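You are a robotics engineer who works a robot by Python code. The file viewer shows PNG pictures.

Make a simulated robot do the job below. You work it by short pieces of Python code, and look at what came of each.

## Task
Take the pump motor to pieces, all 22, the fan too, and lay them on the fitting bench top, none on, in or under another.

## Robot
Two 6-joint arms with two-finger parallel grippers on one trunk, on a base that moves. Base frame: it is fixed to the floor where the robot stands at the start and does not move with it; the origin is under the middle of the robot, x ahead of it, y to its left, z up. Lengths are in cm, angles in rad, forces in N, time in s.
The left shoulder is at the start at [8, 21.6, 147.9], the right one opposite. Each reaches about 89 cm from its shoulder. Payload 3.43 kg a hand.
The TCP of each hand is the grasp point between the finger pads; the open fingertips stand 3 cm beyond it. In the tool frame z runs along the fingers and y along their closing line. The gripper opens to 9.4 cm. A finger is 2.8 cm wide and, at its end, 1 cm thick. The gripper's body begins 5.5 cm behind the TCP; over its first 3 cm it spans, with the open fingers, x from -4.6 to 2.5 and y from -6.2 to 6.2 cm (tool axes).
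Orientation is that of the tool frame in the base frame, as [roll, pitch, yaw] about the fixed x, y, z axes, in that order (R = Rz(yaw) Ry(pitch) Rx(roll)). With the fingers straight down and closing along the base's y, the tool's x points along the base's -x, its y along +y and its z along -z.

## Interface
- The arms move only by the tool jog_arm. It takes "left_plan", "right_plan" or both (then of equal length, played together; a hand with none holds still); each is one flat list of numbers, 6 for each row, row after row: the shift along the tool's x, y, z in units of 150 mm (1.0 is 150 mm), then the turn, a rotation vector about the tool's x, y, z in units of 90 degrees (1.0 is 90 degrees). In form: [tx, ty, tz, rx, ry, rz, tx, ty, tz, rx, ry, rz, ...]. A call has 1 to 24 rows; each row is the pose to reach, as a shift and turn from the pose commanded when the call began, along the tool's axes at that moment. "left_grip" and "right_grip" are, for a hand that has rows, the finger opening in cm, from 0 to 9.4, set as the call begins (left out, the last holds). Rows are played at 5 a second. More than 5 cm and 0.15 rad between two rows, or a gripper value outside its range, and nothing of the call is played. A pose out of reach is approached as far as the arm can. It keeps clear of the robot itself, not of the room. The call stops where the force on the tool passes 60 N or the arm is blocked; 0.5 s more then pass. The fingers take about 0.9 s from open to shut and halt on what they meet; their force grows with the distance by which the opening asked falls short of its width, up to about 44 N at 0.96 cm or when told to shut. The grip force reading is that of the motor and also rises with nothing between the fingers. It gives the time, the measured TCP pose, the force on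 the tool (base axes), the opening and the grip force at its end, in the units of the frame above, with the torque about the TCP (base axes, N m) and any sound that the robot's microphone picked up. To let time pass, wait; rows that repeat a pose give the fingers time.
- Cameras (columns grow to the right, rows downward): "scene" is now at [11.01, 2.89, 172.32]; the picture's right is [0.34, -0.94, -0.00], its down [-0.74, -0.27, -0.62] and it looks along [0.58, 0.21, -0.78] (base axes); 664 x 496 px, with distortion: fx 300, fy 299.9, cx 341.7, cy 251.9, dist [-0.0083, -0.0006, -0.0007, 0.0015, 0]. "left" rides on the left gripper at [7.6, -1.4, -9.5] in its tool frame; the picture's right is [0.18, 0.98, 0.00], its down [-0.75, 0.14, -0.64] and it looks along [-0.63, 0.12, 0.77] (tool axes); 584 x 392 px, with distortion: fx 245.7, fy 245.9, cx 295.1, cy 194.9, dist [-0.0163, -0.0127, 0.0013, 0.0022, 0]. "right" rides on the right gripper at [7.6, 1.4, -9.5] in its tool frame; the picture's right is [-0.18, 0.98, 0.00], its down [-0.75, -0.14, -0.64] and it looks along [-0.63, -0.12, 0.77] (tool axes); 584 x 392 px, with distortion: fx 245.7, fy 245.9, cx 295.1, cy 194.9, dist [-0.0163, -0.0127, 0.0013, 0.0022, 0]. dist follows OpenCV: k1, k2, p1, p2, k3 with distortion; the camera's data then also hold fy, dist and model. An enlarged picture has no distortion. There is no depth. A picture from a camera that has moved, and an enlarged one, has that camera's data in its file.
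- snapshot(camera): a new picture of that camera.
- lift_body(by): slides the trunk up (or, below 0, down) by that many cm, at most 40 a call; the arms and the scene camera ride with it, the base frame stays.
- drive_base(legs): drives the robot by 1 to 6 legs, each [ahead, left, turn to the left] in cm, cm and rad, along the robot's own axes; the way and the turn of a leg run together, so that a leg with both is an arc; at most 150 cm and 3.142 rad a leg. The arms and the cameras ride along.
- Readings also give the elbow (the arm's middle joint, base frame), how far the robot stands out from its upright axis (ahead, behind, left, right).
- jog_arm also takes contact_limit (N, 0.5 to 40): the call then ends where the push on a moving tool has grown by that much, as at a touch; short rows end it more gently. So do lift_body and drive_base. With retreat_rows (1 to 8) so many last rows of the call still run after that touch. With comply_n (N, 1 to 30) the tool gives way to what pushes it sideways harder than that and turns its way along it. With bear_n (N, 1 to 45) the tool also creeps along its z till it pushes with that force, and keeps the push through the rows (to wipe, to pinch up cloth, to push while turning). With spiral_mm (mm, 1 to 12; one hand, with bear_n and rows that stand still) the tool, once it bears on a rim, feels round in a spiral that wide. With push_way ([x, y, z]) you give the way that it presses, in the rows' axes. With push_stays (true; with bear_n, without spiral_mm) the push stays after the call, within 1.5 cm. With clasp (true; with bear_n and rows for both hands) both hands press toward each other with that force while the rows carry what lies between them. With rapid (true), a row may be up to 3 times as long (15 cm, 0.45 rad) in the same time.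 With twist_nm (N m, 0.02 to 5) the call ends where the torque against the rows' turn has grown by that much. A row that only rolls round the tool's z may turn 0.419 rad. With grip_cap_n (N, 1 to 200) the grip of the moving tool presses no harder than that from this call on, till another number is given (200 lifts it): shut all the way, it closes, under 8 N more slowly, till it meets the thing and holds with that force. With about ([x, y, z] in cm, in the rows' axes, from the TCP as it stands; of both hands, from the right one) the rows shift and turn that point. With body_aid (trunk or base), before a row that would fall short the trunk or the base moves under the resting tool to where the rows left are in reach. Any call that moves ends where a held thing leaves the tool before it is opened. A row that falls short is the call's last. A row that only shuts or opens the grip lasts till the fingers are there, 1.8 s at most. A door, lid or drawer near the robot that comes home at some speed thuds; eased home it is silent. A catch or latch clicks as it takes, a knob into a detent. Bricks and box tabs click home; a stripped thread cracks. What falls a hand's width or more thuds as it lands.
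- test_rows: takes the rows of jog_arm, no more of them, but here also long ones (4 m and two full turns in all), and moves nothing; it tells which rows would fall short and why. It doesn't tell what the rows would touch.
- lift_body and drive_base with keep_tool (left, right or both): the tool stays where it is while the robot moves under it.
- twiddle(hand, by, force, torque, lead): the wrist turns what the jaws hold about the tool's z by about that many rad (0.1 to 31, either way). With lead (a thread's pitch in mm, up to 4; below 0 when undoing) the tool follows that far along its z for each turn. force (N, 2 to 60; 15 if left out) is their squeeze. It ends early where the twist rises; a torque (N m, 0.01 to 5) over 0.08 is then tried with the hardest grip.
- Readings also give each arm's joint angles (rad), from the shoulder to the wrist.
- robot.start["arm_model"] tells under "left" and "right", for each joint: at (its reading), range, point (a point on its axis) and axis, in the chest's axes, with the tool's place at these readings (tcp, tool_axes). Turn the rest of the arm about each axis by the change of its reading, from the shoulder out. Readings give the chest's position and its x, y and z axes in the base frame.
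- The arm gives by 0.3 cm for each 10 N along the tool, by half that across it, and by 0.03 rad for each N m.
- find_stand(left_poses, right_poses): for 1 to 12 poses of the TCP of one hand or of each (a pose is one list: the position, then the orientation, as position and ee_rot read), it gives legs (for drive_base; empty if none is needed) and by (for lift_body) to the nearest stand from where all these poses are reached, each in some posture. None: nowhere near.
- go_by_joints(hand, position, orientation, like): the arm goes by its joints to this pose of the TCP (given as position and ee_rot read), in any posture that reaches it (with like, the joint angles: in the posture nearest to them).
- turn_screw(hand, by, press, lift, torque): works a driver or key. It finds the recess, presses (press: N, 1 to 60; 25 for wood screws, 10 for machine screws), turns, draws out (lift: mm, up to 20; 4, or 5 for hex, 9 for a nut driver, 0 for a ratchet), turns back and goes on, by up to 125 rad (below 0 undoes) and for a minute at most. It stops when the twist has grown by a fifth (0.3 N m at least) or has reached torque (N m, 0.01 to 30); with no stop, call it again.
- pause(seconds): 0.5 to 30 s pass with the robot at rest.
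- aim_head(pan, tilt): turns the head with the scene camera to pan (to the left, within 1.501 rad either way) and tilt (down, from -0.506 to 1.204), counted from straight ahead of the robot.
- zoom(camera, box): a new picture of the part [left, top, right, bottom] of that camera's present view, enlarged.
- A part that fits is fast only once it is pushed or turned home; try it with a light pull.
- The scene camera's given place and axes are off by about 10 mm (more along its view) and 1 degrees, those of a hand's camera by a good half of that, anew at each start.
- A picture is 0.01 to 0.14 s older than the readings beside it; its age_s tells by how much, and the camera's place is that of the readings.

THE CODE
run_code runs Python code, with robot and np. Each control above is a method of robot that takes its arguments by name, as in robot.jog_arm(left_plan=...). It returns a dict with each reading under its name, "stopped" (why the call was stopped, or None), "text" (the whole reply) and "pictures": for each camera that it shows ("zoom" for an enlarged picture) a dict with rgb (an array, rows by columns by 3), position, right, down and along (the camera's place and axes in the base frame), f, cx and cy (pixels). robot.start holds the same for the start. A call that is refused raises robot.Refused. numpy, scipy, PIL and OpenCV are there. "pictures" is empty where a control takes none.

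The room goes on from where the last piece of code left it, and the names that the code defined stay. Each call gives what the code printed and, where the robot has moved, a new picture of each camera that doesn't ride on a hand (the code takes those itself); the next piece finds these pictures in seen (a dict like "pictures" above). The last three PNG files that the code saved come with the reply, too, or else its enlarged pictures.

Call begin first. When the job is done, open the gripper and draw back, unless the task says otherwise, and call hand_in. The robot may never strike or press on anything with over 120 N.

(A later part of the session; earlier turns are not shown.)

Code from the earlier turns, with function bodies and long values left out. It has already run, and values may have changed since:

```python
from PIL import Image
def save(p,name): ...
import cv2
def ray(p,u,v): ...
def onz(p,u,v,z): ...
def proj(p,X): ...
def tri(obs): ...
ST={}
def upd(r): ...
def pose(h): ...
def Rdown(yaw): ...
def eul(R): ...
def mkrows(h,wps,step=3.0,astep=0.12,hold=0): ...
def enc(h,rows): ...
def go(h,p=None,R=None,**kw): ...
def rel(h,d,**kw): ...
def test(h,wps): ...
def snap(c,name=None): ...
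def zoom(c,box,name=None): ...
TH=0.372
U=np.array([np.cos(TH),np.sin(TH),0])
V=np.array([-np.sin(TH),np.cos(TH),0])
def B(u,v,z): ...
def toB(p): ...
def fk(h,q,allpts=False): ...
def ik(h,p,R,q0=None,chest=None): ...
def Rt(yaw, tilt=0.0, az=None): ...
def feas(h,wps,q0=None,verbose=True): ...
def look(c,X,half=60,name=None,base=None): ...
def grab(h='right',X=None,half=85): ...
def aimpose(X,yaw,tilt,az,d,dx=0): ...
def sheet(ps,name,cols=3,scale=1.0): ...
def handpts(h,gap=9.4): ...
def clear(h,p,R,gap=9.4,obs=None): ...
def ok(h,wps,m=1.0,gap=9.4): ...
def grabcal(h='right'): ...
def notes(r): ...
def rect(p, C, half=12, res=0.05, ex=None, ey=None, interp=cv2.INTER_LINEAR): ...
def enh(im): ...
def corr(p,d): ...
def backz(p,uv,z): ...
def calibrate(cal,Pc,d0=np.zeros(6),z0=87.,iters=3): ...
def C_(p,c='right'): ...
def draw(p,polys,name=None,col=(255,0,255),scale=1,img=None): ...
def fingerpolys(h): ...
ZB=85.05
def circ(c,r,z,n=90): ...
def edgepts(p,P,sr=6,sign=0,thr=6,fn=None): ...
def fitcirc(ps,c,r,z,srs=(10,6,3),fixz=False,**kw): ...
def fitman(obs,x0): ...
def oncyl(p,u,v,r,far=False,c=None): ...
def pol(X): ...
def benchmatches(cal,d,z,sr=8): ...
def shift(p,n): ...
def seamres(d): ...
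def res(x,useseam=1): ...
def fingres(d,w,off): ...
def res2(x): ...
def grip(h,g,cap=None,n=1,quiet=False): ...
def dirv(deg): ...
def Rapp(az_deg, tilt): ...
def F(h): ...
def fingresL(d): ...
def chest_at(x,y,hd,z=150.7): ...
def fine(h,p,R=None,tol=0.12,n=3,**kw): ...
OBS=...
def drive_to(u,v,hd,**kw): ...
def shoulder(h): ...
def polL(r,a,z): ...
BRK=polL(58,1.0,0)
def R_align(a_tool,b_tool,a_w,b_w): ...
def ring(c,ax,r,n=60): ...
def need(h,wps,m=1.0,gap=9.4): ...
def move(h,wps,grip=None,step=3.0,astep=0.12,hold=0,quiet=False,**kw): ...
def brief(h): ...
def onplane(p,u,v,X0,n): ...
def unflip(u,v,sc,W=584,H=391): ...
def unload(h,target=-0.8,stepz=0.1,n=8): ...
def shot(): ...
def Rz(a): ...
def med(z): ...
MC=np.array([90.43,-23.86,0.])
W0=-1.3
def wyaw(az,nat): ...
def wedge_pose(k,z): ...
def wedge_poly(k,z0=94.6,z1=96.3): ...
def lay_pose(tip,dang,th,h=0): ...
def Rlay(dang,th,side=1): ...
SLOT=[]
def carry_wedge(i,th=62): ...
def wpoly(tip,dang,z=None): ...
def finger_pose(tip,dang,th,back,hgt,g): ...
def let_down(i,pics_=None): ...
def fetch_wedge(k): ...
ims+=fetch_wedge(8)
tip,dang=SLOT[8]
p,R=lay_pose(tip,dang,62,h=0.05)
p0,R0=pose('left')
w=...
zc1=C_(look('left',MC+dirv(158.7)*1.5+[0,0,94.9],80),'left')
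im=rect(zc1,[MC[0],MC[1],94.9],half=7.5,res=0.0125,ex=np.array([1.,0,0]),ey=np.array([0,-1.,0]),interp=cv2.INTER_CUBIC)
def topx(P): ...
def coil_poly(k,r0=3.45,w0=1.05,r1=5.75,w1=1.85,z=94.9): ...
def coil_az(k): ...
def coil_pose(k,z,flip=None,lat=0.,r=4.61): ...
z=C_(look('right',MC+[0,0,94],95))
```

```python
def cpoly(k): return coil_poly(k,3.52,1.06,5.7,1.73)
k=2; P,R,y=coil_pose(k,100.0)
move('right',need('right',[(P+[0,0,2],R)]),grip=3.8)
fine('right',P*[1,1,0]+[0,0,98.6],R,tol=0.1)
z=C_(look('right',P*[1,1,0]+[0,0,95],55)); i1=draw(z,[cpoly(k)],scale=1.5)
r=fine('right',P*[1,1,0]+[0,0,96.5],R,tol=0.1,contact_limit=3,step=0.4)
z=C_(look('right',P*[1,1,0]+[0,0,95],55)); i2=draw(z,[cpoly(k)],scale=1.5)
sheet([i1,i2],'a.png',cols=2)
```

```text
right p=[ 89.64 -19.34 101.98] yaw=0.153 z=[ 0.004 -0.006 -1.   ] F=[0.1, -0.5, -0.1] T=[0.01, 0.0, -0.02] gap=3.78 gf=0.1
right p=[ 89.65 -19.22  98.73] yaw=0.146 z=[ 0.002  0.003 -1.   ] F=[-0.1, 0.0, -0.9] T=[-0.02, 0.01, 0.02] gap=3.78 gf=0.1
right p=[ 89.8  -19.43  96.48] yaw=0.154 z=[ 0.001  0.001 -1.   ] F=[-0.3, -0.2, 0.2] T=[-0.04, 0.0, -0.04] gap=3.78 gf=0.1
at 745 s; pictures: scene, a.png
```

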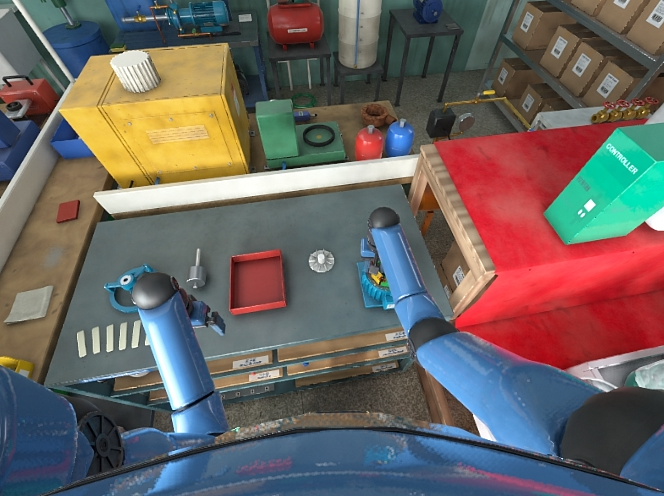

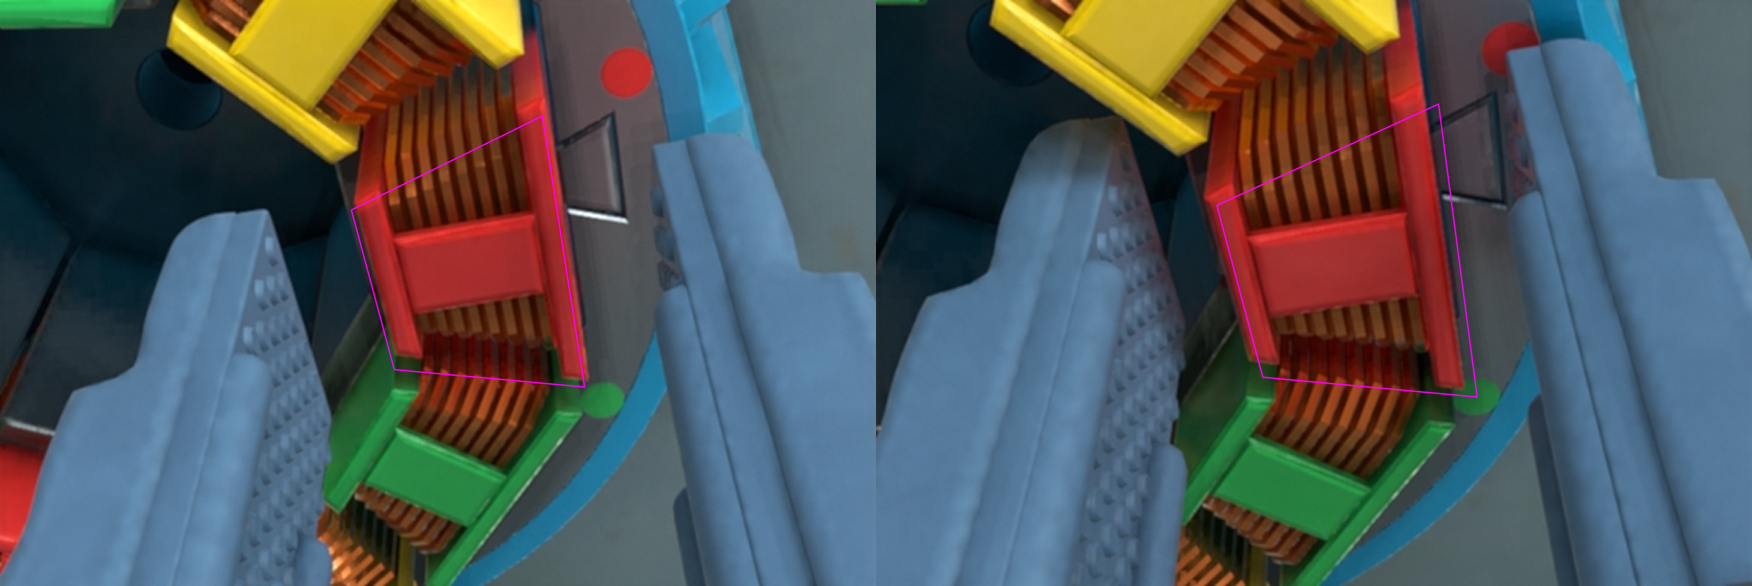

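```python
grip('right',0,cap=6,n=3)
z=C_(look('right',P*[1,1,0]+[0,0,95],55)); i1=draw(z,[cpoly(k)],scale=1.5)
Image.fromarray(i1).save('a.png')
```

```text
right p=[ 89.84 -19.46  96.49] yaw=0.145 z=[ 0.002 -0.    -1.   ] F=[1.9, 0.0, 1.4] T=[-0.01, -0.04, -0.02] gap=2.17 gf=4.3
at 748 s; pictures: scene, a.png
```

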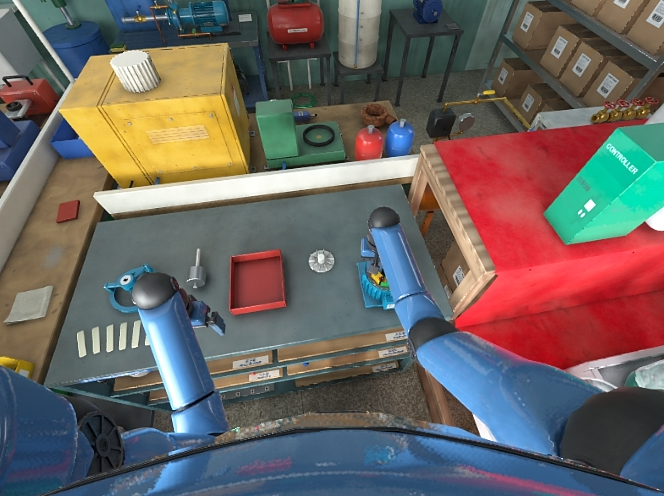

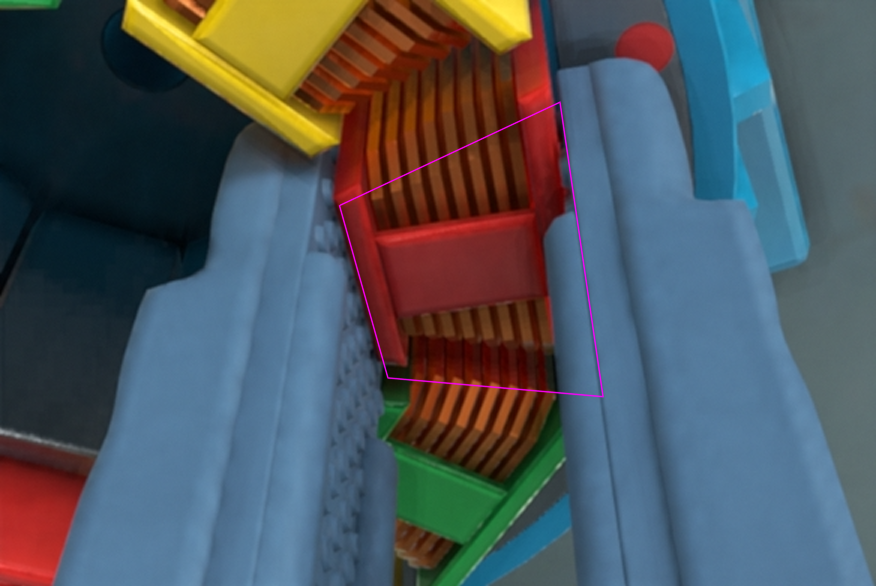

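```python
grip('right',0,cap=30,n=2)
for i in range(5):
    r=rel('right',[0,0,0.3],step=0.15,hold=2)
    if r['stopped'] or F('right')[2]<-15: break
z=C_(look('right',P*[1,1,0]+[0,0,95],75)); draw(z,[cpoly(j) for j in (1,3,4)],'a.png',scale=1.5);
```

```text
right p=[ 89.85 -19.46  96.48] yaw=0.145 z=[ 0.    -0.001 -1.   ] F=[1.0, 0.3, 1.8] T=[0.0, 0.03, 0.02] gap=2.18 gf=25.3
right p=[ 89.87 -19.29  96.66] yaw=0.145 z=[ 0.    -0.001 -1.   ] F=[-0.2, 0.6, -2.3] T=[-0.01, -0.02, -0.02] gap=2.17 gf=25.3
right p=[ 89.88 -19.3   97.13] yaw=0.145 z=[ 0.    -0.001 -1.   ] F=[0.1, 0.7, -1.9] T=[-0.02, -0.08, 0.04] gap=2.17 gf=24.8
right p=[ 89.73 -19.39  97.32] yaw=0.145 z=[ 0.002 -0.    -1.   ] F=[-0.2, -1.2, -2.5] T=[0.01, -0.03, -0.01] gap=2.17 gf=25.5
right p=[ 89.66 -19.38  97.68] yaw=0.145 z=[ 0.002 -0.    -1.   ] F=[0.0, 0.0, -2.4] T=[0.01, -0.08, 0.0] gap=2.17 gf=25.4
right p=[ 89.83 -19.39  98.01] yaw=0.145 z=[ 0.    -0.001 -1.   ] F=[-0.1, -0.6, -2.4] T=[0.02, -0.02, 0.01] gap=2.17 gf=25.3
at 754 s; pictures: scene, a.png
```

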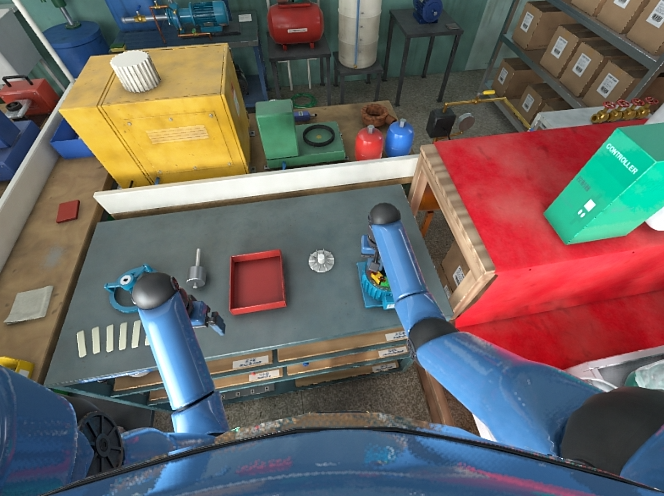

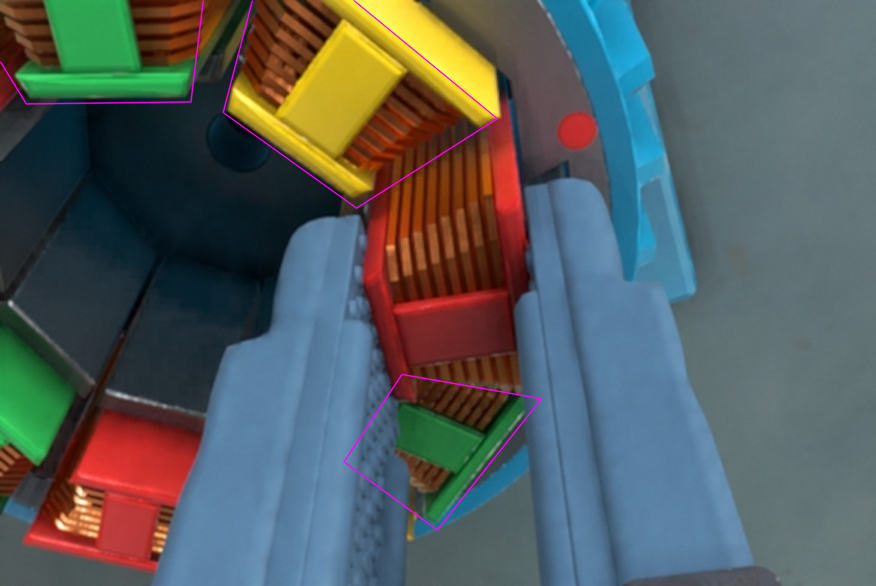

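```python
zgrip=96.48
r=go('right',[89.8,-19.36,107.3],R,contact_limit=8,step=0.6)
move('left',need('left',[(B(66,-24,100),Rapp(-42,0.8))]))
zl=C_(look('left',P*[1,1,0]+[0,0,99],50),'left')
p,Rr=pose('right')
Image.fromarray(draw(zl,[p+np.array([(0,-1.09,1.6),(0,-1.09,10),(0,1.09,10),(0,1.09,1.6)])@Rr.T],scale=2)[::-1,::-1]).save('a.png')
look('scene',P*[1,1,0]+[0,0,97],35,'b.png');
```

```text
right p=[ 89.77 -19.47 107.2 ] yaw=0.154 z=[-0.001 -0.001 -1.   ] F=[-0.4, -0.3, -1.1] T=[0.02, -0.03, 0.01] gap=2.17 gf=25.0
left p=[ 70.05   1.76 100.06] yaw=-0.723 z=[ 0.534 -0.479 -0.697] F=[-0.2, 0.2, 0.0] T=[-0.02, -0.01, 0.02] gap=9.4 gf=0.1
at 761 s; pictures: scene, a.png, b.png
```

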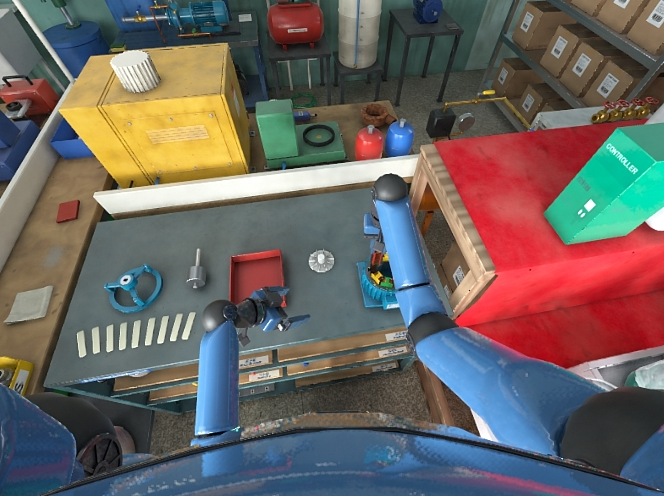

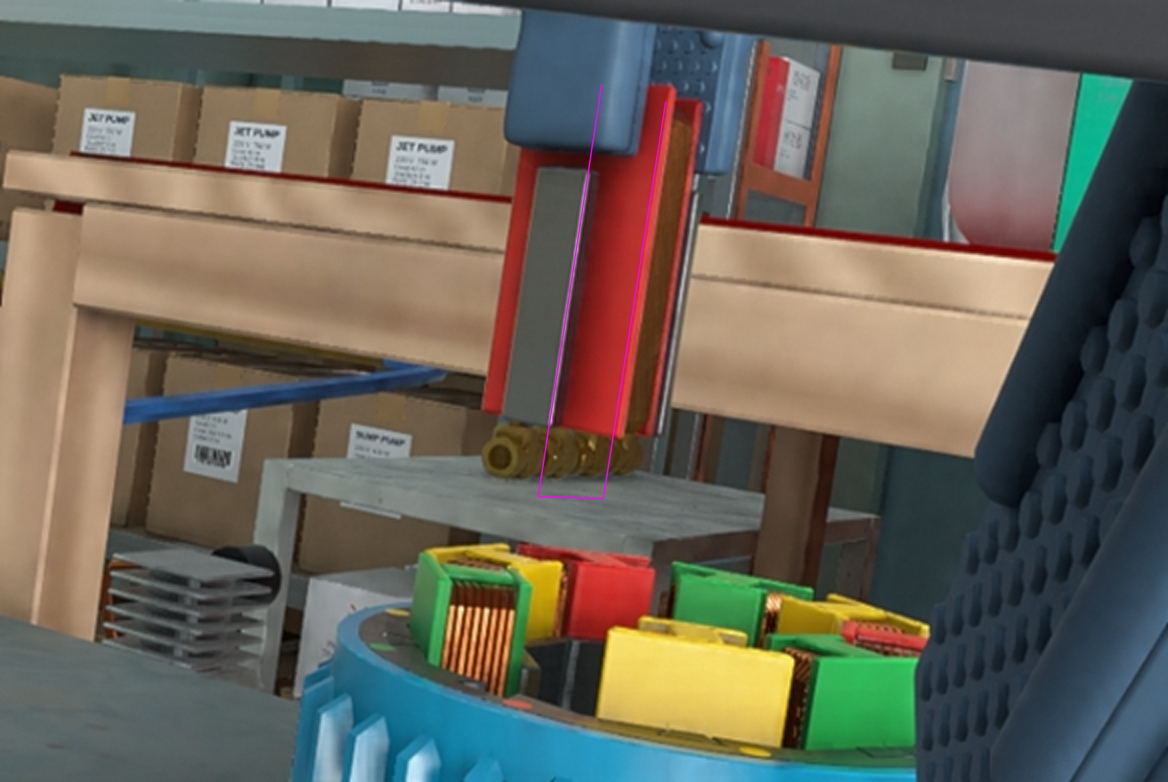

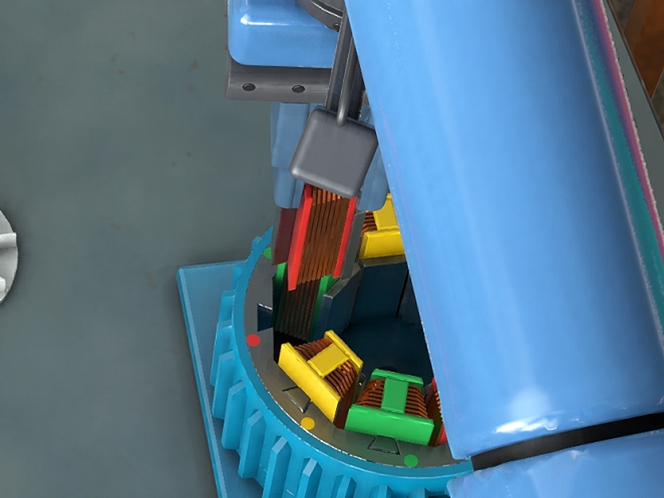

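```python
move('left',need('left',[(B(60,-4,102),Rt(0.2,0.1))]))
CB=8.65
move('right',need('right',[(B(74,-39,105.5),Rdown(TH))],gap=2.2),step=2)
drive_to(26.5,-29.5,0.2)
print(toB(pose('right')[0]),toB(pose('left')[0]),toB(shoulder('right')))
CS=[B(u,v,0) for u in (77.5,71.5,65.5) for v in (-28.5,-35,-41.5)]
def place_coil(i,zg=96.48):
    S_=CS[i]; R=Rdown(TH); z0=ZB+CB+(zg-96.48)
    move('right',need('right',[(S_+[0,0,104.5],R)],gap=2.2),step=2.5,astep=0.1,quiet=True)
    assert 2.05<ST['right_finger_gap']<2.35
    go('right',S_+[0,0,z0+1.2],R,step=1.5,quiet=True)
    fine('right',S_+[0,0,z0+0.8],R,tol=0.25,n=1)
    r=rel('right',[0,0,-1.5],contact_limit=3,step=0.15)
    assert r['stopped'] and abs(pose('right')[0][2]-z0)<0.45
    unload('right',-1.0,0.06,3)
    grip('right',0,cap=5,n=2,quiet=True); grip('right',3.9,cap=200,quiet=True)
    rel('right',[0,0,3],step=0.6,quiet=True)
    rel('right',[0,0,4],step=1.5,quiet=True)
    z=C_(look('right',S_+[0,0,90],100))
    OBS.append(('cyl',S_[:2],2.3,92.1))
    return draw(z,[[S_+U*a+V*b+[0,0,92.05] for a,b in [(-1.7,-1.1),(1.7,-1.1),(1.7,1.1),(-1.7,1.1),(-1.7,-1.1)]]])
im=place_coil(0); Image.fromarray(im).save('a.png'); look('scene',CS[0]+[0,0,88],35,'b.png');
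```

```text
left p=[ 57.57  17.91 102.17] yaw=0.194 z=[ 0.095  0.036 -0.995] F=[0.5, 0.5, -0.1] T=[0.01, 0.02, 0.0] gap=9.4 gf=0.0
right p=[ 83.13  -9.25 105.61] yaw=0.373 z=[-0.002 -0.    -1.   ] F=[0.5, 0.3, -2.1] T=[0.01, -0.01, -0.04] gap=2.17 gf=25.3
[4.737268037005638, 0.706110031010354, -0.0030000000000000027] [] None [ 26.627 -30.054   0.   ] 0.197
[ 79.017 -39.17  105.44 ] [ 65.3    -4.503 102.01 ] [ 31.166 -52.662 150.698]
right p=[82.63  1.67 94.37] yaw=0.380 z=[-0.001  0.    -1.   ] F=[-0.9, -0.1, -2.5] T=[0.0, -0.01, 0.01] gap=2.17 gf=25.8
right p=[82.59  1.6  93.44] yaw=0.380 z=[-0.001  0.    -1.   ] F=[-1.0, 0.3, -2.3] T=[-0.01, 0.03, -0.03] gap=2.17 gf=25.8 TOUCH
right p=[82.58  1.58 93.43] yaw=0.380 z=[-0.002 -0.    -1.   ] F=[0.0, -1.5, 0.8] T=[-0.04, 0.02, -0.01] gap=2.17 gf=25.1
at 779 s; pictures: scene, a.png, b.png
```

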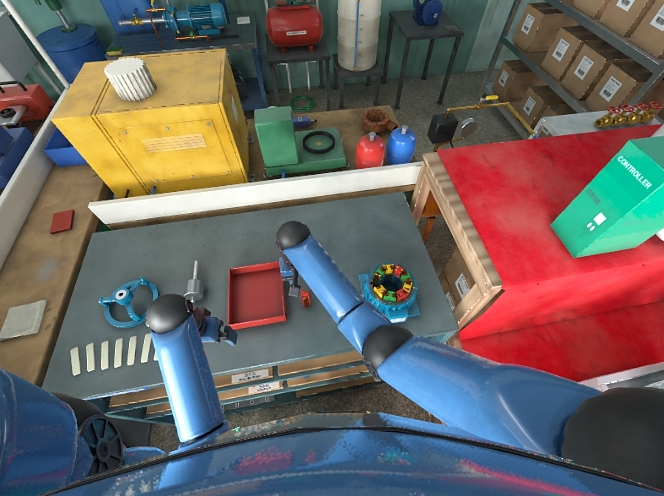

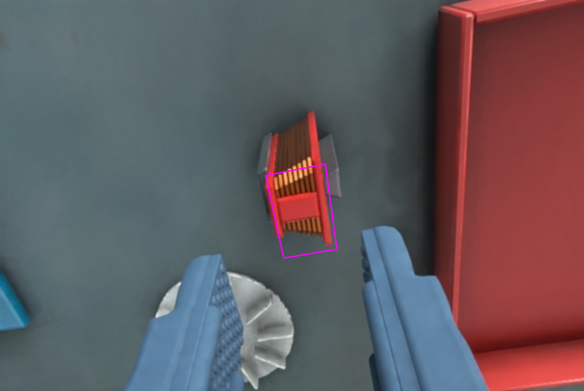

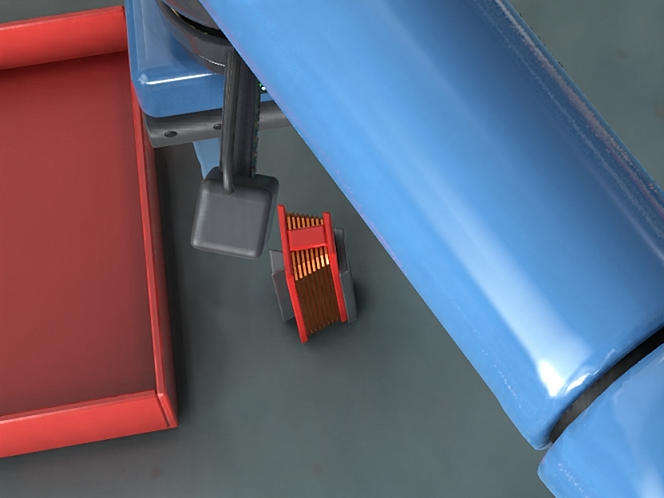

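```python
CB=8.38
def fetch_coil(k,lat=-0.3):
    P,R,y=coil_pose(k,0,lat=lat)
    p0,R0=pose('right')
    w=[(p0*[1,1,0]+[0,0,102.5],None),(P+[0,0,102.5],R)]
    move('right',need('right',w,gap=3.9),grip=3.8,quiet=True)
    fine('right',P+[0,0,98.8],R,tol=0.15,n=2)
    z=C_(look('right',P+[0,0,95],60)); im=draw(z,[coil_poly(k,3.52,1.06,5.7,1.73,94.75)])
    r=go('right',P+[0,0,96.5],R,contact_limit=3,step=0.4,quiet=True)
    if pose('right')[0][2]>96.8: Image.fromarray(im).save('a.png'); raise RuntimeError('stopped high')
    grip('right',0,cap=6,n=3,quiet=True); grip('right',0,cap=30,n=2)
    if not 2.1<ST['right_finger_gap']<2.25: raise RuntimeError('bad grip')
    pg=pose('right')[0]
    r=go('right',pg+[0,0,1.5],contact_limit=8,step=0.25,quiet=True)
    if r['stopped'] or F('right')[2]<-5: print(brief('right')); raise RuntimeError('drag')
    r=go('right',pg*[1,1,0]+[0,0,105.2],contact_limit=8,step=0.6)
    if r['stopped'] or pose('right')[0][2]<104.8 or not 2.1<ST['right_finger_gap']<2.25: raise RuntimeError('lift')
    im2=look('right',P+[0,0,97],90)['rgb']
    return [im,im2],pg[2]
ims,zg=fetch_coil(3); sheet(ims,'a.png',cols=2)
ims.append(place_coil(1,zg)); sheet(ims,'a.png',cols=3)
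```

```text
right p=[ 87.21 -20.57  98.89] yaw=0.858 z=[-0.001  0.001 -1.   ] F=[0.8, -0.1, -0.4] T=[0.01, 0.0, -0.04] gap=3.8 gf=0.0
right p=[ 87.27 -20.49  96.7 ] yaw=0.852 z=[ 0.007 -0.005 -1.   ] F=[2.7, -2.8, 0.1] T=[-0.04, -0.14, 0.02] gap=2.16 gf=25.4
right p=[ 87.16 -20.38 105.34] yaw=0.851 z=[ 0.005 -0.003 -1.   ] F=[0.2, 0.5, -1.5] T=[0.0, 0.01, -0.02] gap=2.15 gf=24.9
right p=[85.06 -4.44 94.48] yaw=0.371 z=[-0.002  0.003 -1.   ] F=[-0.5, 0.1, -2.2] T=[0.02, 0.03, 0.03] gap=2.15 gf=24.8
right p=[85.04 -4.43 93.7 ] yaw=0.371 z=[-0.003  0.005 -1.   ] F=[0.4, -1.0, -1.6] T=[0.02, 0.0, 0.02] gap=2.15 gf=25.0 TOUCH
right p=[85.14 -4.48 93.63] yaw=0.371 z=[-0.001  0.006 -1.   ] F=[0.0, -0.3, -0.8] T=[0.01, -0.04, -0.03] gap=2.15 gf=25.2
at 803 s; pictures: scene, a.png
```

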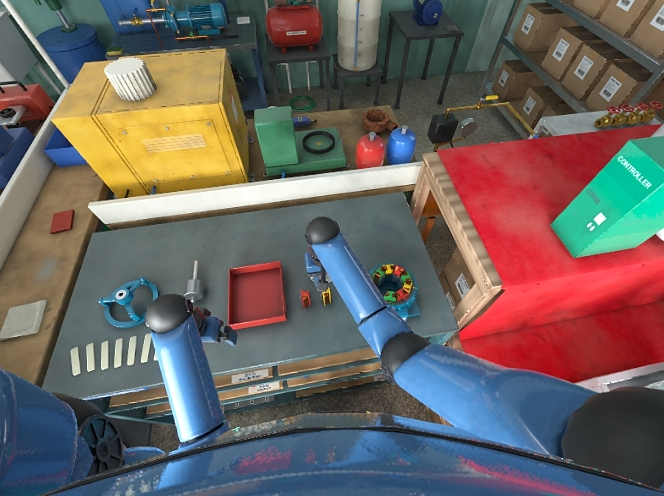

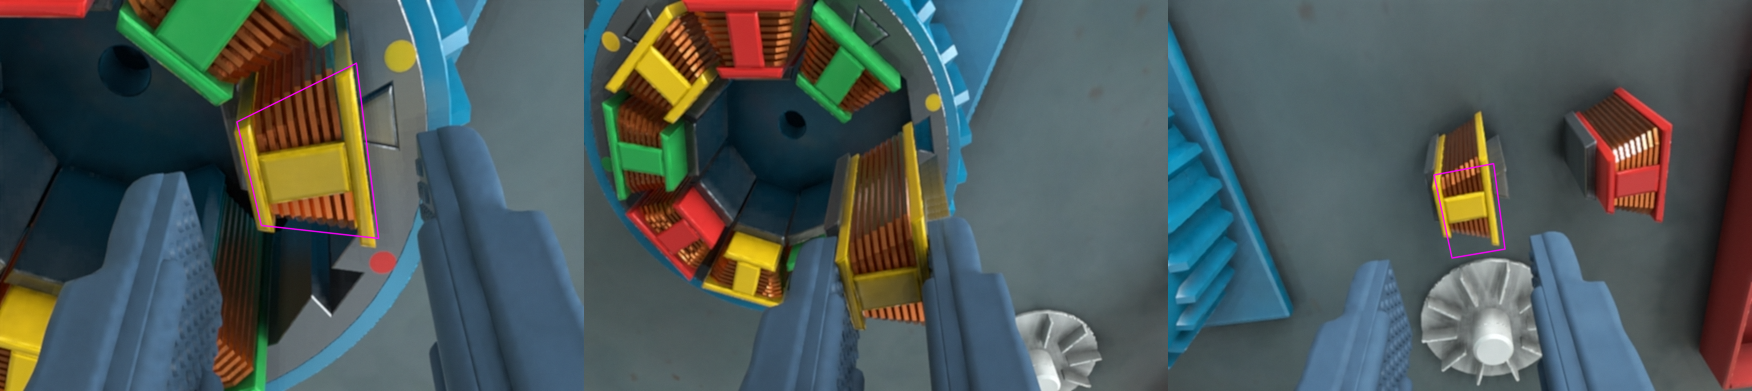

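```python
out=[]
for k,i in [(4,2),(5,3)]:
    ims,zg=fetch_coil(k); ims.append(place_coil(i,zg)); out+=ims; sheet(out,'a.png',cols=3)
```

```text
right p=[ 85.81 -23.53  98.79] yaw=1.552 z=[-0.003  0.002 -1.   ] F=[0.0, -0.5, 1.0] T=[0.01, -0.02, 0.0] gap=3.88 gf=0.0
right p=[ 85.85 -23.28  96.48] yaw=1.544 z=[ 0.003  0.002 -1.   ] F=[0.5, -0.4, 1.2] T=[0.03, 0.01, 0.0] gap=2.18 gf=25.4
right p=[ 85.99 -23.26 105.33] yaw=1.544 z=[ 0.002 -0.002 -1.   ] F=[-0.2, 0.0, -1.9] T=[0.01, 0.02, -0.02] gap=2.17 gf=25.1
right p=[ 87.25 -10.42  94.27] yaw=0.367 z=[ 0.002  0.001 -1.   ] F=[-1.4, -0.1, -3.1] T=[-0.04, 0.0, 0.03] gap=2.17 gf=24.8
right p=[ 87.22 -10.54  93.44] yaw=0.367 z=[ 0.002  0.001 -1.   ] F=[0.0, 0.1, -2.2] T=[0.01, -0.03, -0.01] gap=2.17 gf=25.4 TOUCH
right p=[ 87.17 -10.54  93.44] yaw=0.367 z=[ 0.006  0.001 -1.   ] F=[0.5, 0.9, 0.5] T=[-0.08, -0.06, 0.02] gap=2.17 gf=25.4
right p=[ 86.6  -26.36  98.92] yaw=-0.891 z=[ 0.003 -0.001 -1.   ] F=[-0.1, 0.3, -0.2] T=[-0.04, 0.01, 0.01] gap=3.79 gf=0.1
right p=[ 86.74 -26.62  96.26] yaw=-0.899 z=[ 0.003 -0.001 -1.   ] F=[-0.4, -0.5, 0.0] T=[-0.01, 0.03, -0.01] gap=2.14 gf=25.1
right p=[ 86.99 -26.75 105.22] yaw=-0.899 z=[ 0.003 -0.001 -1.   ] F=[0.4, -0.5, -2.3] T=[0.03, 0.03, 0.02] gap=2.14 gf=24.9
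right p=[76.93 -0.52 93.96] yaw=0.374 z=[ 0.007 -0.002 -1.   ] F=[-0.6, 0.0, -2.2] T=[0.0, 0.01, 0.0] gap=2.14 gf=25.3
right p=[76.97 -0.64 93.38] yaw=0.374 z=[ 0.005 -0.003 -1.   ] F=[-0.2, 0.0, -3.2] T=[0.02, 0.01, -0.05] gap=2.14 gf=25.3 TOUCH
right p=[76.82 -0.46 93.38] yaw=0.374 z=[ 0.007 -0.002 -1.   ] F=[0.1, -1.3, 0.5] T=[0.03, -0.04, 0.01] gap=2.14 gf=25.4
at 857 s; pictures: scene, a.png
```

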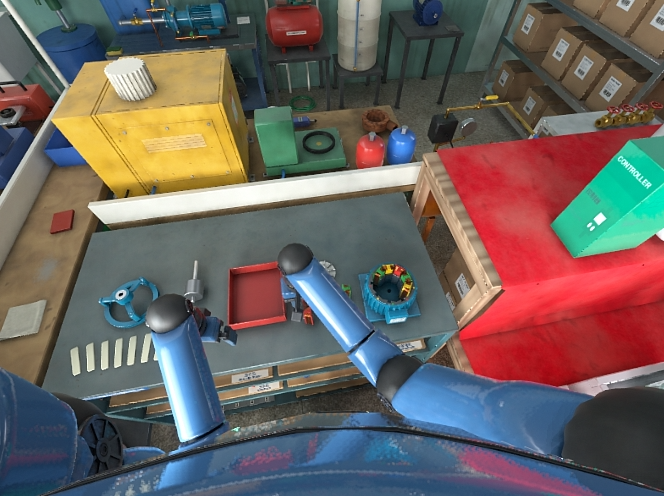

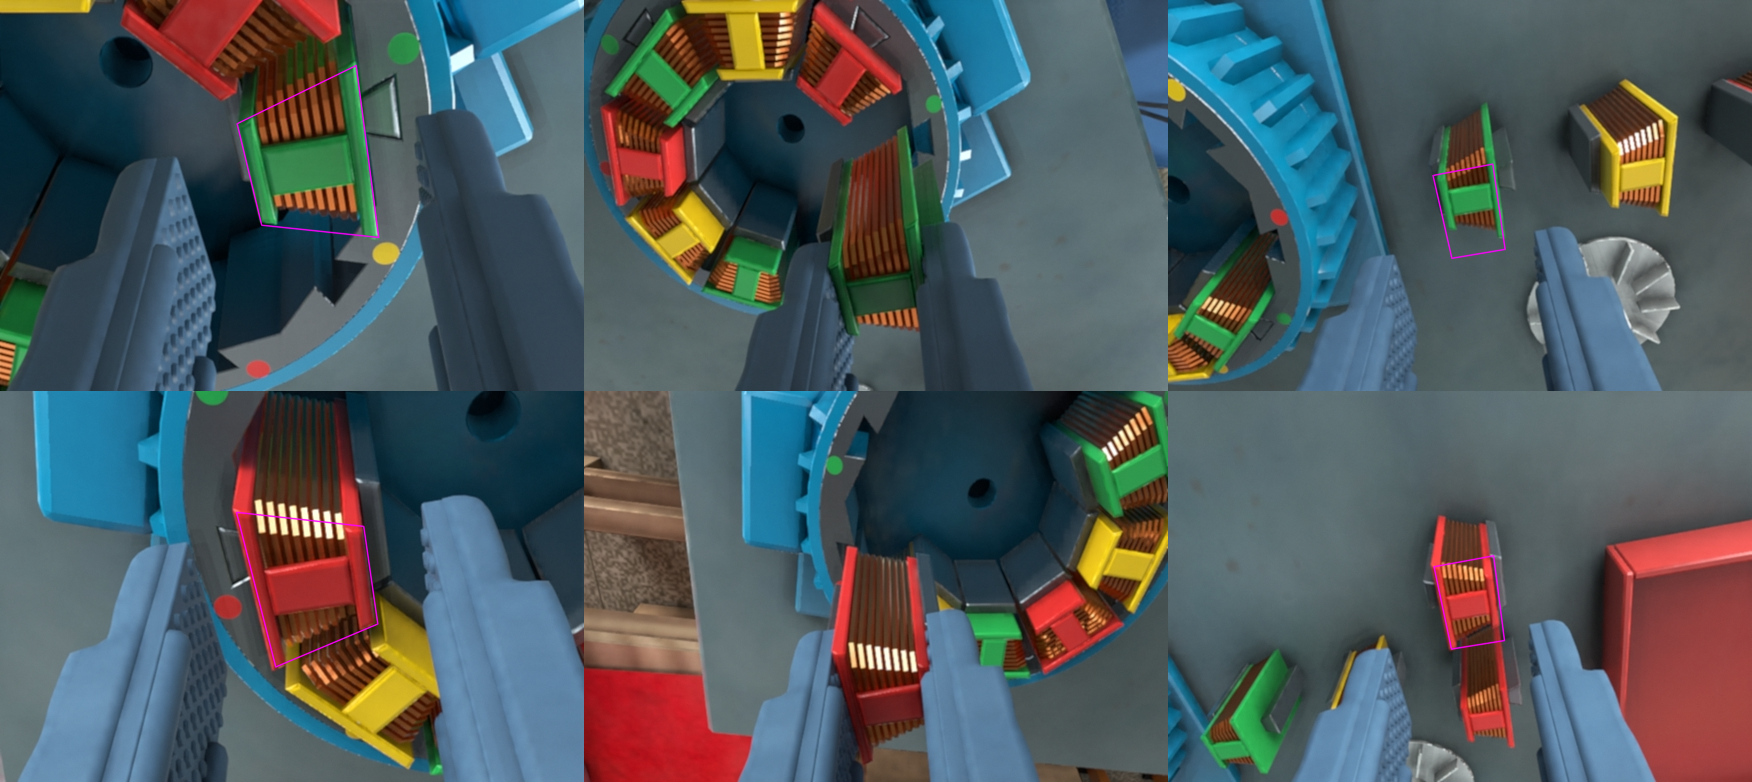

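```python
out=[]
for k,i in [(6,4),(7,5)]:
    ims,zg=fetch_coil(k); ims.append(place_coil(i,zg)); out+=ims; sheet(out,'a.png',cols=3)
```

```text
right p=[ 89.2  -28.43  98.71] yaw=-0.198 z=[ 0.     0.006 -1.   ] F=[0.4, -0.8, 0.1] T=[-0.01, 0.0, 0.01] gap=3.91 gf=0.1
right p=[ 89.22 -28.3   96.48] yaw=-0.198 z=[-0.001 -0.005 -1.   ] F=[-0.1, -2.1, 0.6] T=[-0.04, -0.02, 0.01] gap=2.14 gf=25.5
right p=[ 89.13 -28.22 105.3 ] yaw=-0.198 z=[-0.002 -0.004 -1.   ] F=[-0.2, -0.2, -2.5] T=[-0.01, -0.02, 0.0] gap=2.14 gf=26.1
right p=[79.38 -6.64 94.27] yaw=0.370 z=[ 0.002  0.003 -1.   ] F=[-0.4, 0.1, -2.2] T=[0.02, -0.04, -0.01] gap=2.14 gf=25.9
right p=[79.34 -6.63 93.41] yaw=0.370 z=[ 0.001  0.002 -1.   ] F=[-0.6, 0.5, -1.6] T=[0.0, 0.04, 0.01] gap=2.14 gf=25.9 TOUCH
right p=[79.3  -6.63 93.41] yaw=0.370 z=[ 0.004  0.003 -1.   ] F=[0.2, -0.5, 0.9] T=[-0.03, 0.03, 0.0] gap=2.14 gf=26.0
right p=[ 92.48 -28.07  98.84] yaw=0.506 z=[-0.004 -0.001 -1.   ] F=[0.8, -0.3, -0.7] T=[0.01, -0.02, 0.03] gap=3.91 gf=0.0
right p=[ 92.37 -28.13  96.52] yaw=0.496 z=[ 0.004  0.001 -1.   ] F=[-0.5, -0.6, 0.9] T=[0.02, 0.0, -0.04] gap=2.16 gf=24.8
right p=[ 92.39 -28.13 105.34] yaw=0.497 z=[ 0.001  0.001 -1.   ] F=[-1.1, -0.7, -1.7] T=[0.02, -0.02, 0.0] gap=2.16 gf=25.4
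right p=[ 81.7 -12.8  94.3] yaw=0.376 z=[ 0.004  0.002 -1.   ] F=[-0.1, 0.4, -2.0] T=[-0.02, 0.0, 0.02] gap=2.16 gf=24.8
right p=[ 81.75 -12.78  93.49] yaw=0.374 z=[ 0.004  0.002 -1.   ] F=[0.5, -0.5, -2.5] T=[0.02, -0.01, 0.04] gap=2.16 gf=24.9 TOUCH
right p=[ 81.72 -12.78  93.49] yaw=0.374 z=[ 0.005  0.    -1.   ] F=[-0.2, -0.7, 0.4] T=[-0.03, 0.0, -0.02] gap=2.16 gf=24.5
at 909 s; pictures: scene, a.png
```

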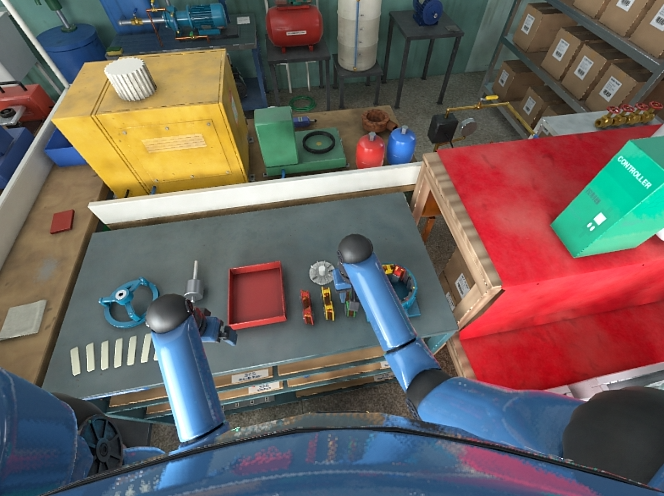

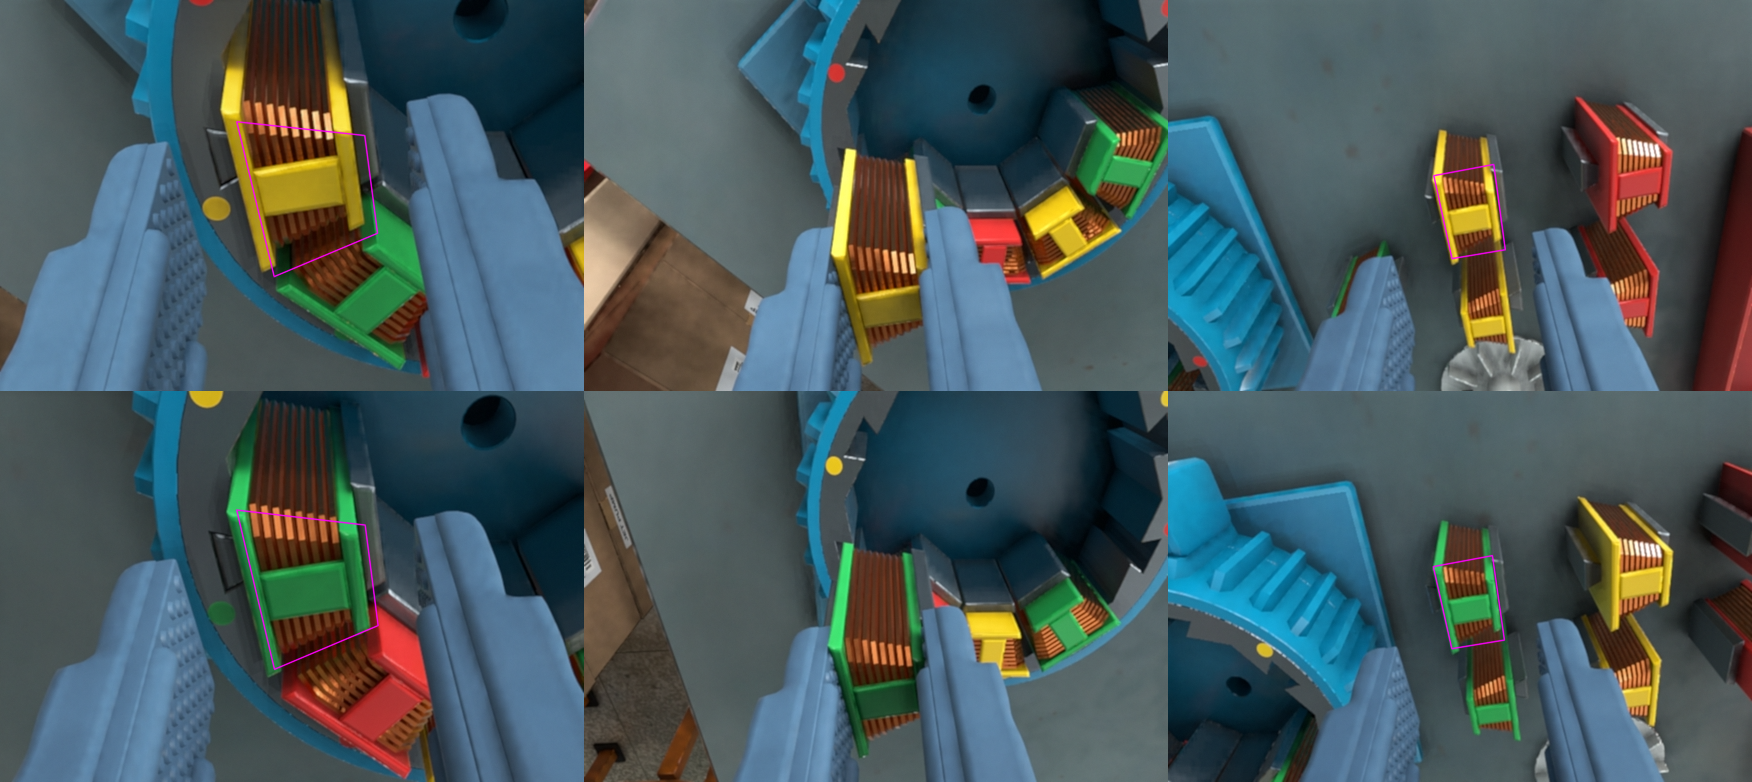

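```python
CS[7]=B(66.1,-35,0); CS[8]=B(65.8,-41.3,0)
out=[]
for k,i,lat in [(8,6,-0.3),(0,7,-0.3),(1,8,0.0)]:
    ims,zg=fetch_coil(k,lat); ims.append(place_coil(i,zg)); out+=ims; sheet(out,'a.png',cols=3)
```

```text
right p=[ 94.63 -25.71  98.73] yaw=1.198 z=[-0.002  0.003 -1.   ] F=[-0.3, -0.9, 0.4] T=[-0.03, -0.01, -0.05] gap=3.8 gf=0.1
right p=[ 94.54 -25.74  96.5 ] yaw=1.199 z=[ 0.004 -0.006 -1.   ] F=[3.2, 0.0, 1.3] T=[-0.02, 0.0, 0.03] gap=2.15 gf=25.4
right p=[ 94.5  -25.65 105.34] yaw=1.199 z=[ 0.004 -0.006 -1.   ] F=[1.0, 0.5, -2.7] T=[0.0, -0.03, -0.01] gap=2.15 gf=24.8
right p=[71.48 -2.85 94.37] yaw=0.373 z=[-0.     0.001 -1.   ] F=[-0.5, 0.2, -2.3] T=[0.0, -0.01, 0.0] gap=2.15 gf=25.1
right p=[71.48 -2.75 93.43] yaw=0.373 z=[-0.002 -0.    -1.   ] F=[0.1, 0.4, -1.5] T=[-0.04, -0.01, -0.04] gap=2.15 gf=25.3 TOUCH
right p=[71.42 -2.91 93.48] yaw=0.373 z=[ 0.002  0.001 -1.   ] F=[0.3, 1.1, 1.0] T=[0.08, 0.01, -0.02] gap=2.15 gf=25.1
right p=[ 94.93 -22.61  98.88] yaw=-1.246 z=[-0.    -0.001 -1.   ] F=[-0.2, -0.1, 0.3] T=[-0.05, 0.02, -0.01] gap=3.8 gf=0.1
right p=[ 95.02 -22.69  96.55] yaw=-1.246 z=[-0.    -0.001 -1.   ] F=[-1.0, -0.8, 0.3] T=[0.02, -0.03, 0.02] gap=2.16 gf=25.3
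right p=[ 95.2  -22.74 105.25] yaw=-1.246 z=[-0.001 -0.001 -1.   ] F=[0.6, 0.5, -2.4] T=[-0.01, 0.0, 0.01] gap=2.16 gf=25.0
right p=[74.17 -8.64 94.28] yaw=0.373 z=[ 0.002 -0.004 -1.   ] F=[-0.6, 0.4, -2.2] T=[0.01, -0.01, -0.01] gap=2.16 gf=25.5
right p=[74.14 -8.66 93.55] yaw=0.373 z=[-0.    -0.005 -1.   ] F=[0.1, 0.2, -2.2] T=[0.03, 0.03, 0.03] gap=2.16 gf=25.2 TOUCH
right p=[74.1  -8.66 93.55] yaw=0.373 z=[ 0.004 -0.004 -1.   ] F=[0.6, 0.4, 1.4] T=[0.05, -0.04, 0.04] gap=2.16 gf=25.3
right p=[ 92.71 -20.1   98.83] yaw=-0.546 z=[-0.008  0.002 -1.   ] F=[-0.4, 0.3, 0.0] T=[-0.02, -0.01, 0.01] gap=3.88 gf=0.0
right p=[ 92.88 -20.    96.46] yaw=-0.547 z=[ 0.006  0.003 -1.   ] F=[-0.6, -1.2, 0.1] T=[-0.04, 0.04, 0.0] gap=2.16 gf=24.8
right p=[ 92.78 -19.69 105.38] yaw=-0.547 z=[ 0.006  0.003 -1.   ] F=[-0.6, -0.5, -2.9] T=[0.02, 0.04, -0.01] gap=2.15 gf=25.2
right p=[ 76.28 -14.55  94.34] yaw=0.373 z=[-0.005 -0.003 -1.   ] F=[0.3, -0.1, -1.9] T=[0.02, 0.03, -0.03] gap=2.15 gf=24.9
right p=[ 76.48 -14.59  93.57] yaw=0.373 z=[-0.007 -0.    -1.   ] F=[-0.2, -0.7, -0.7] T=[-0.01, -0.02, 0.02] gap=2.15 gf=24.4 TOUCH
right p=[ 76.48 -14.59  93.57] yaw=0.373 z=[-0.007 -0.    -1.   ] F=[-0.2, -0.7, -0.7] T=[-0.01, -0.02, 0.02] gap=2.15 gf=24.4 TOUCH
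at 989 s; pictures: scene, a.png
```

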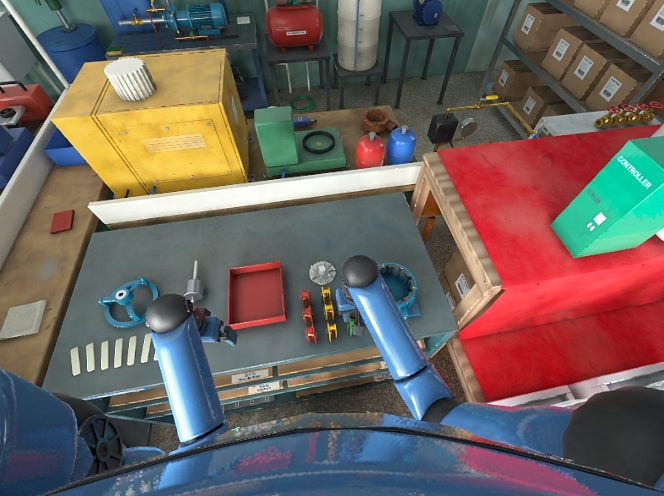

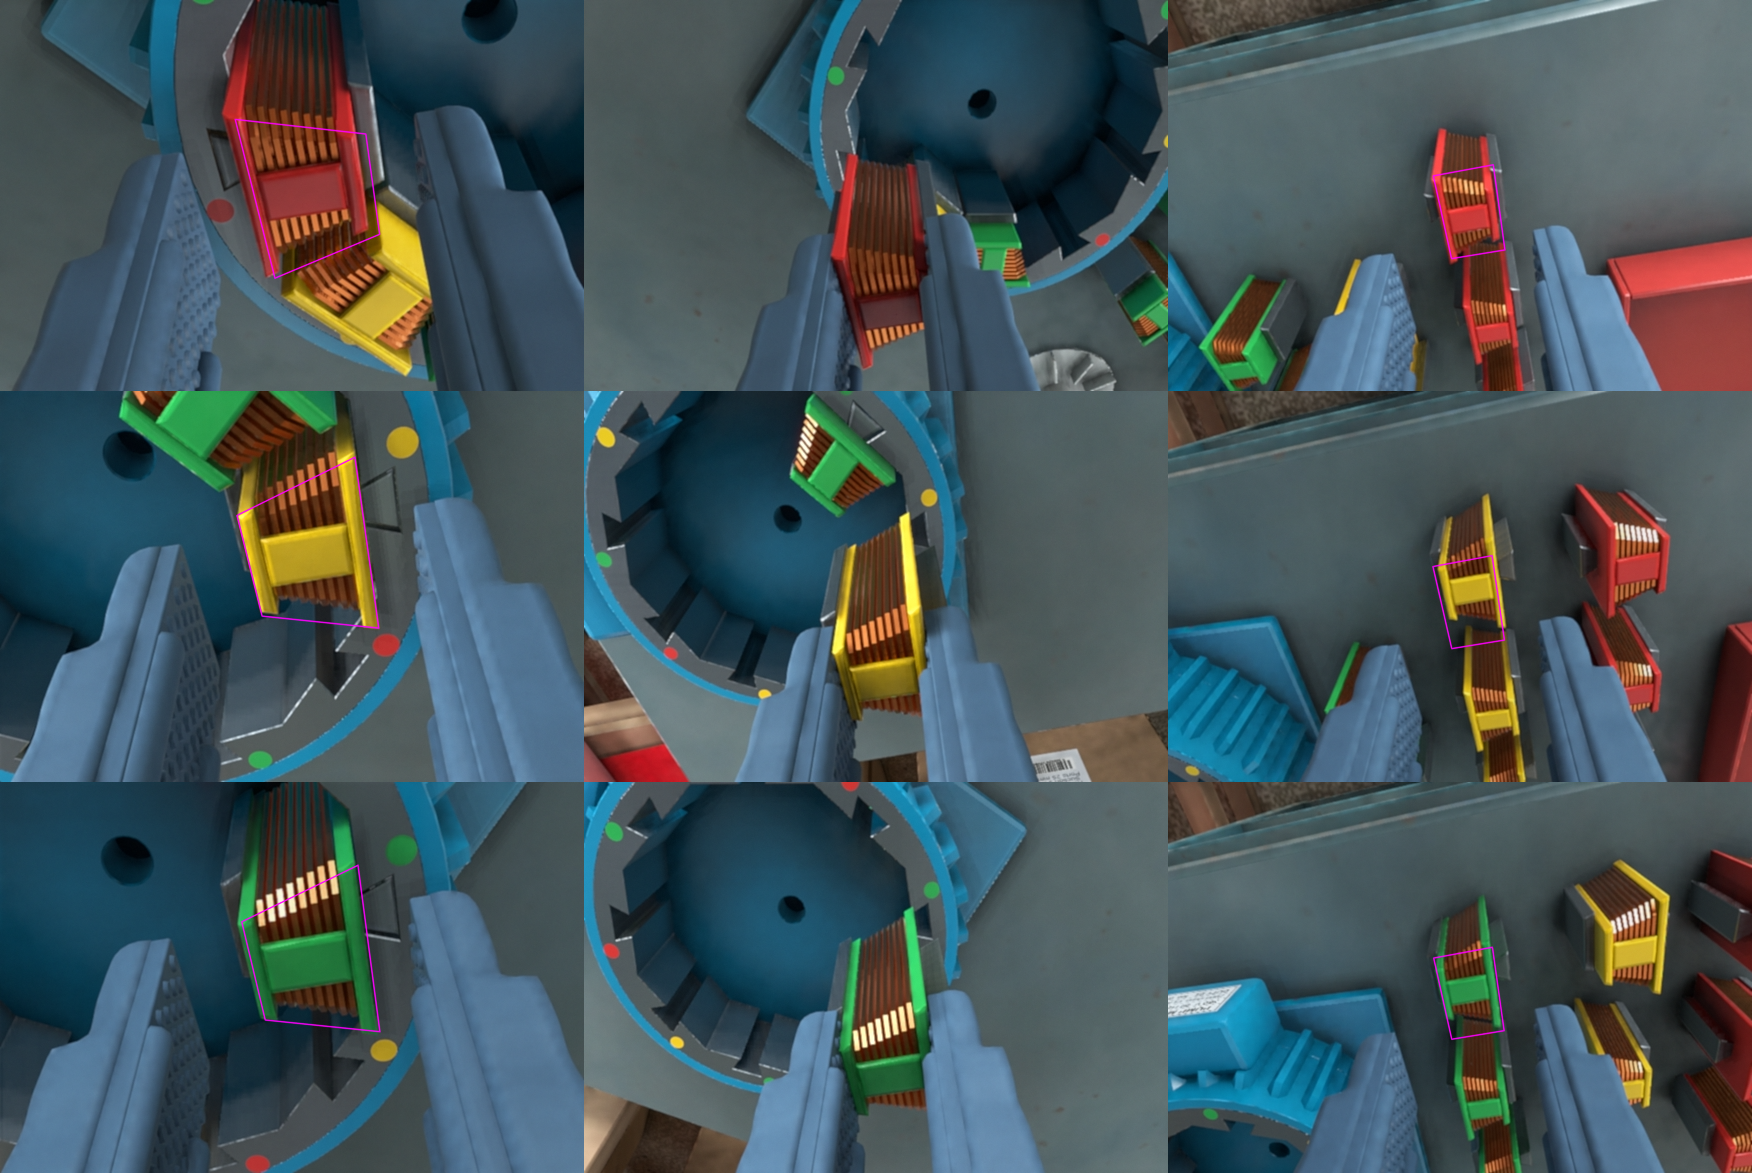

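```python
rel('right',[0,0,2.5])
move('right',need('right',[(MC+U*4+[0,0,103],Rdown(TH))]),grip=9.4)
h1=look('right',MC+[0,0,90],95)
move('right',need('right',[(MC-U*3+[0,0,101],Rdown(TH))]))
h2=look('right',MC+[0,0,90],80)
b=np.r_[BRK[:2],0]
move('left',need('left',[(B(72,14,102),Rt(0.9,0.1,0.9)),(b-dirv(55)*9+[0,0,99],Rapp(55,0.3))]))
h3=look('left',b+[0,0,90.5],35)
h4=look('left',b+[0,0,88],90)
sheet([h1,h2,h3,h4],'a.png',cols=2,scale=1.4)
```

```text
right p=[ 76.25 -14.58 103.01] yaw=0.372 z=[-0.004  0.    -1.   ] F=[0.4, 0.3, -0.2] T=[-0.02, 0.03, -0.01] gap=3.89 gf=0.0
right p=[ 94.37 -22.43 102.78] yaw=0.373 z=[-0.001 -0.008 -1.   ] F=[-0.2, -0.4, -0.7] T=[0.01, 0.01, 0.01] gap=9.4 gf=0.0
right p=[ 87.49 -24.88 101.2 ] yaw=0.372 z=[ 0.006  0.004 -1.   ] F=[0.2, -0.6, -0.9] T=[-0.02, 0.01, 0.03] gap=9.4 gf=0.1
left p=[66.47 49.24 99.  ] yaw=0.963 z=[ 0.17   0.239 -0.956] F=[0.6, 0.3, 0.5] T=[0.03, -0.02, -0.01] gap=9.4 gf=0.0
at 995 s; pictures: scene, a.png
```

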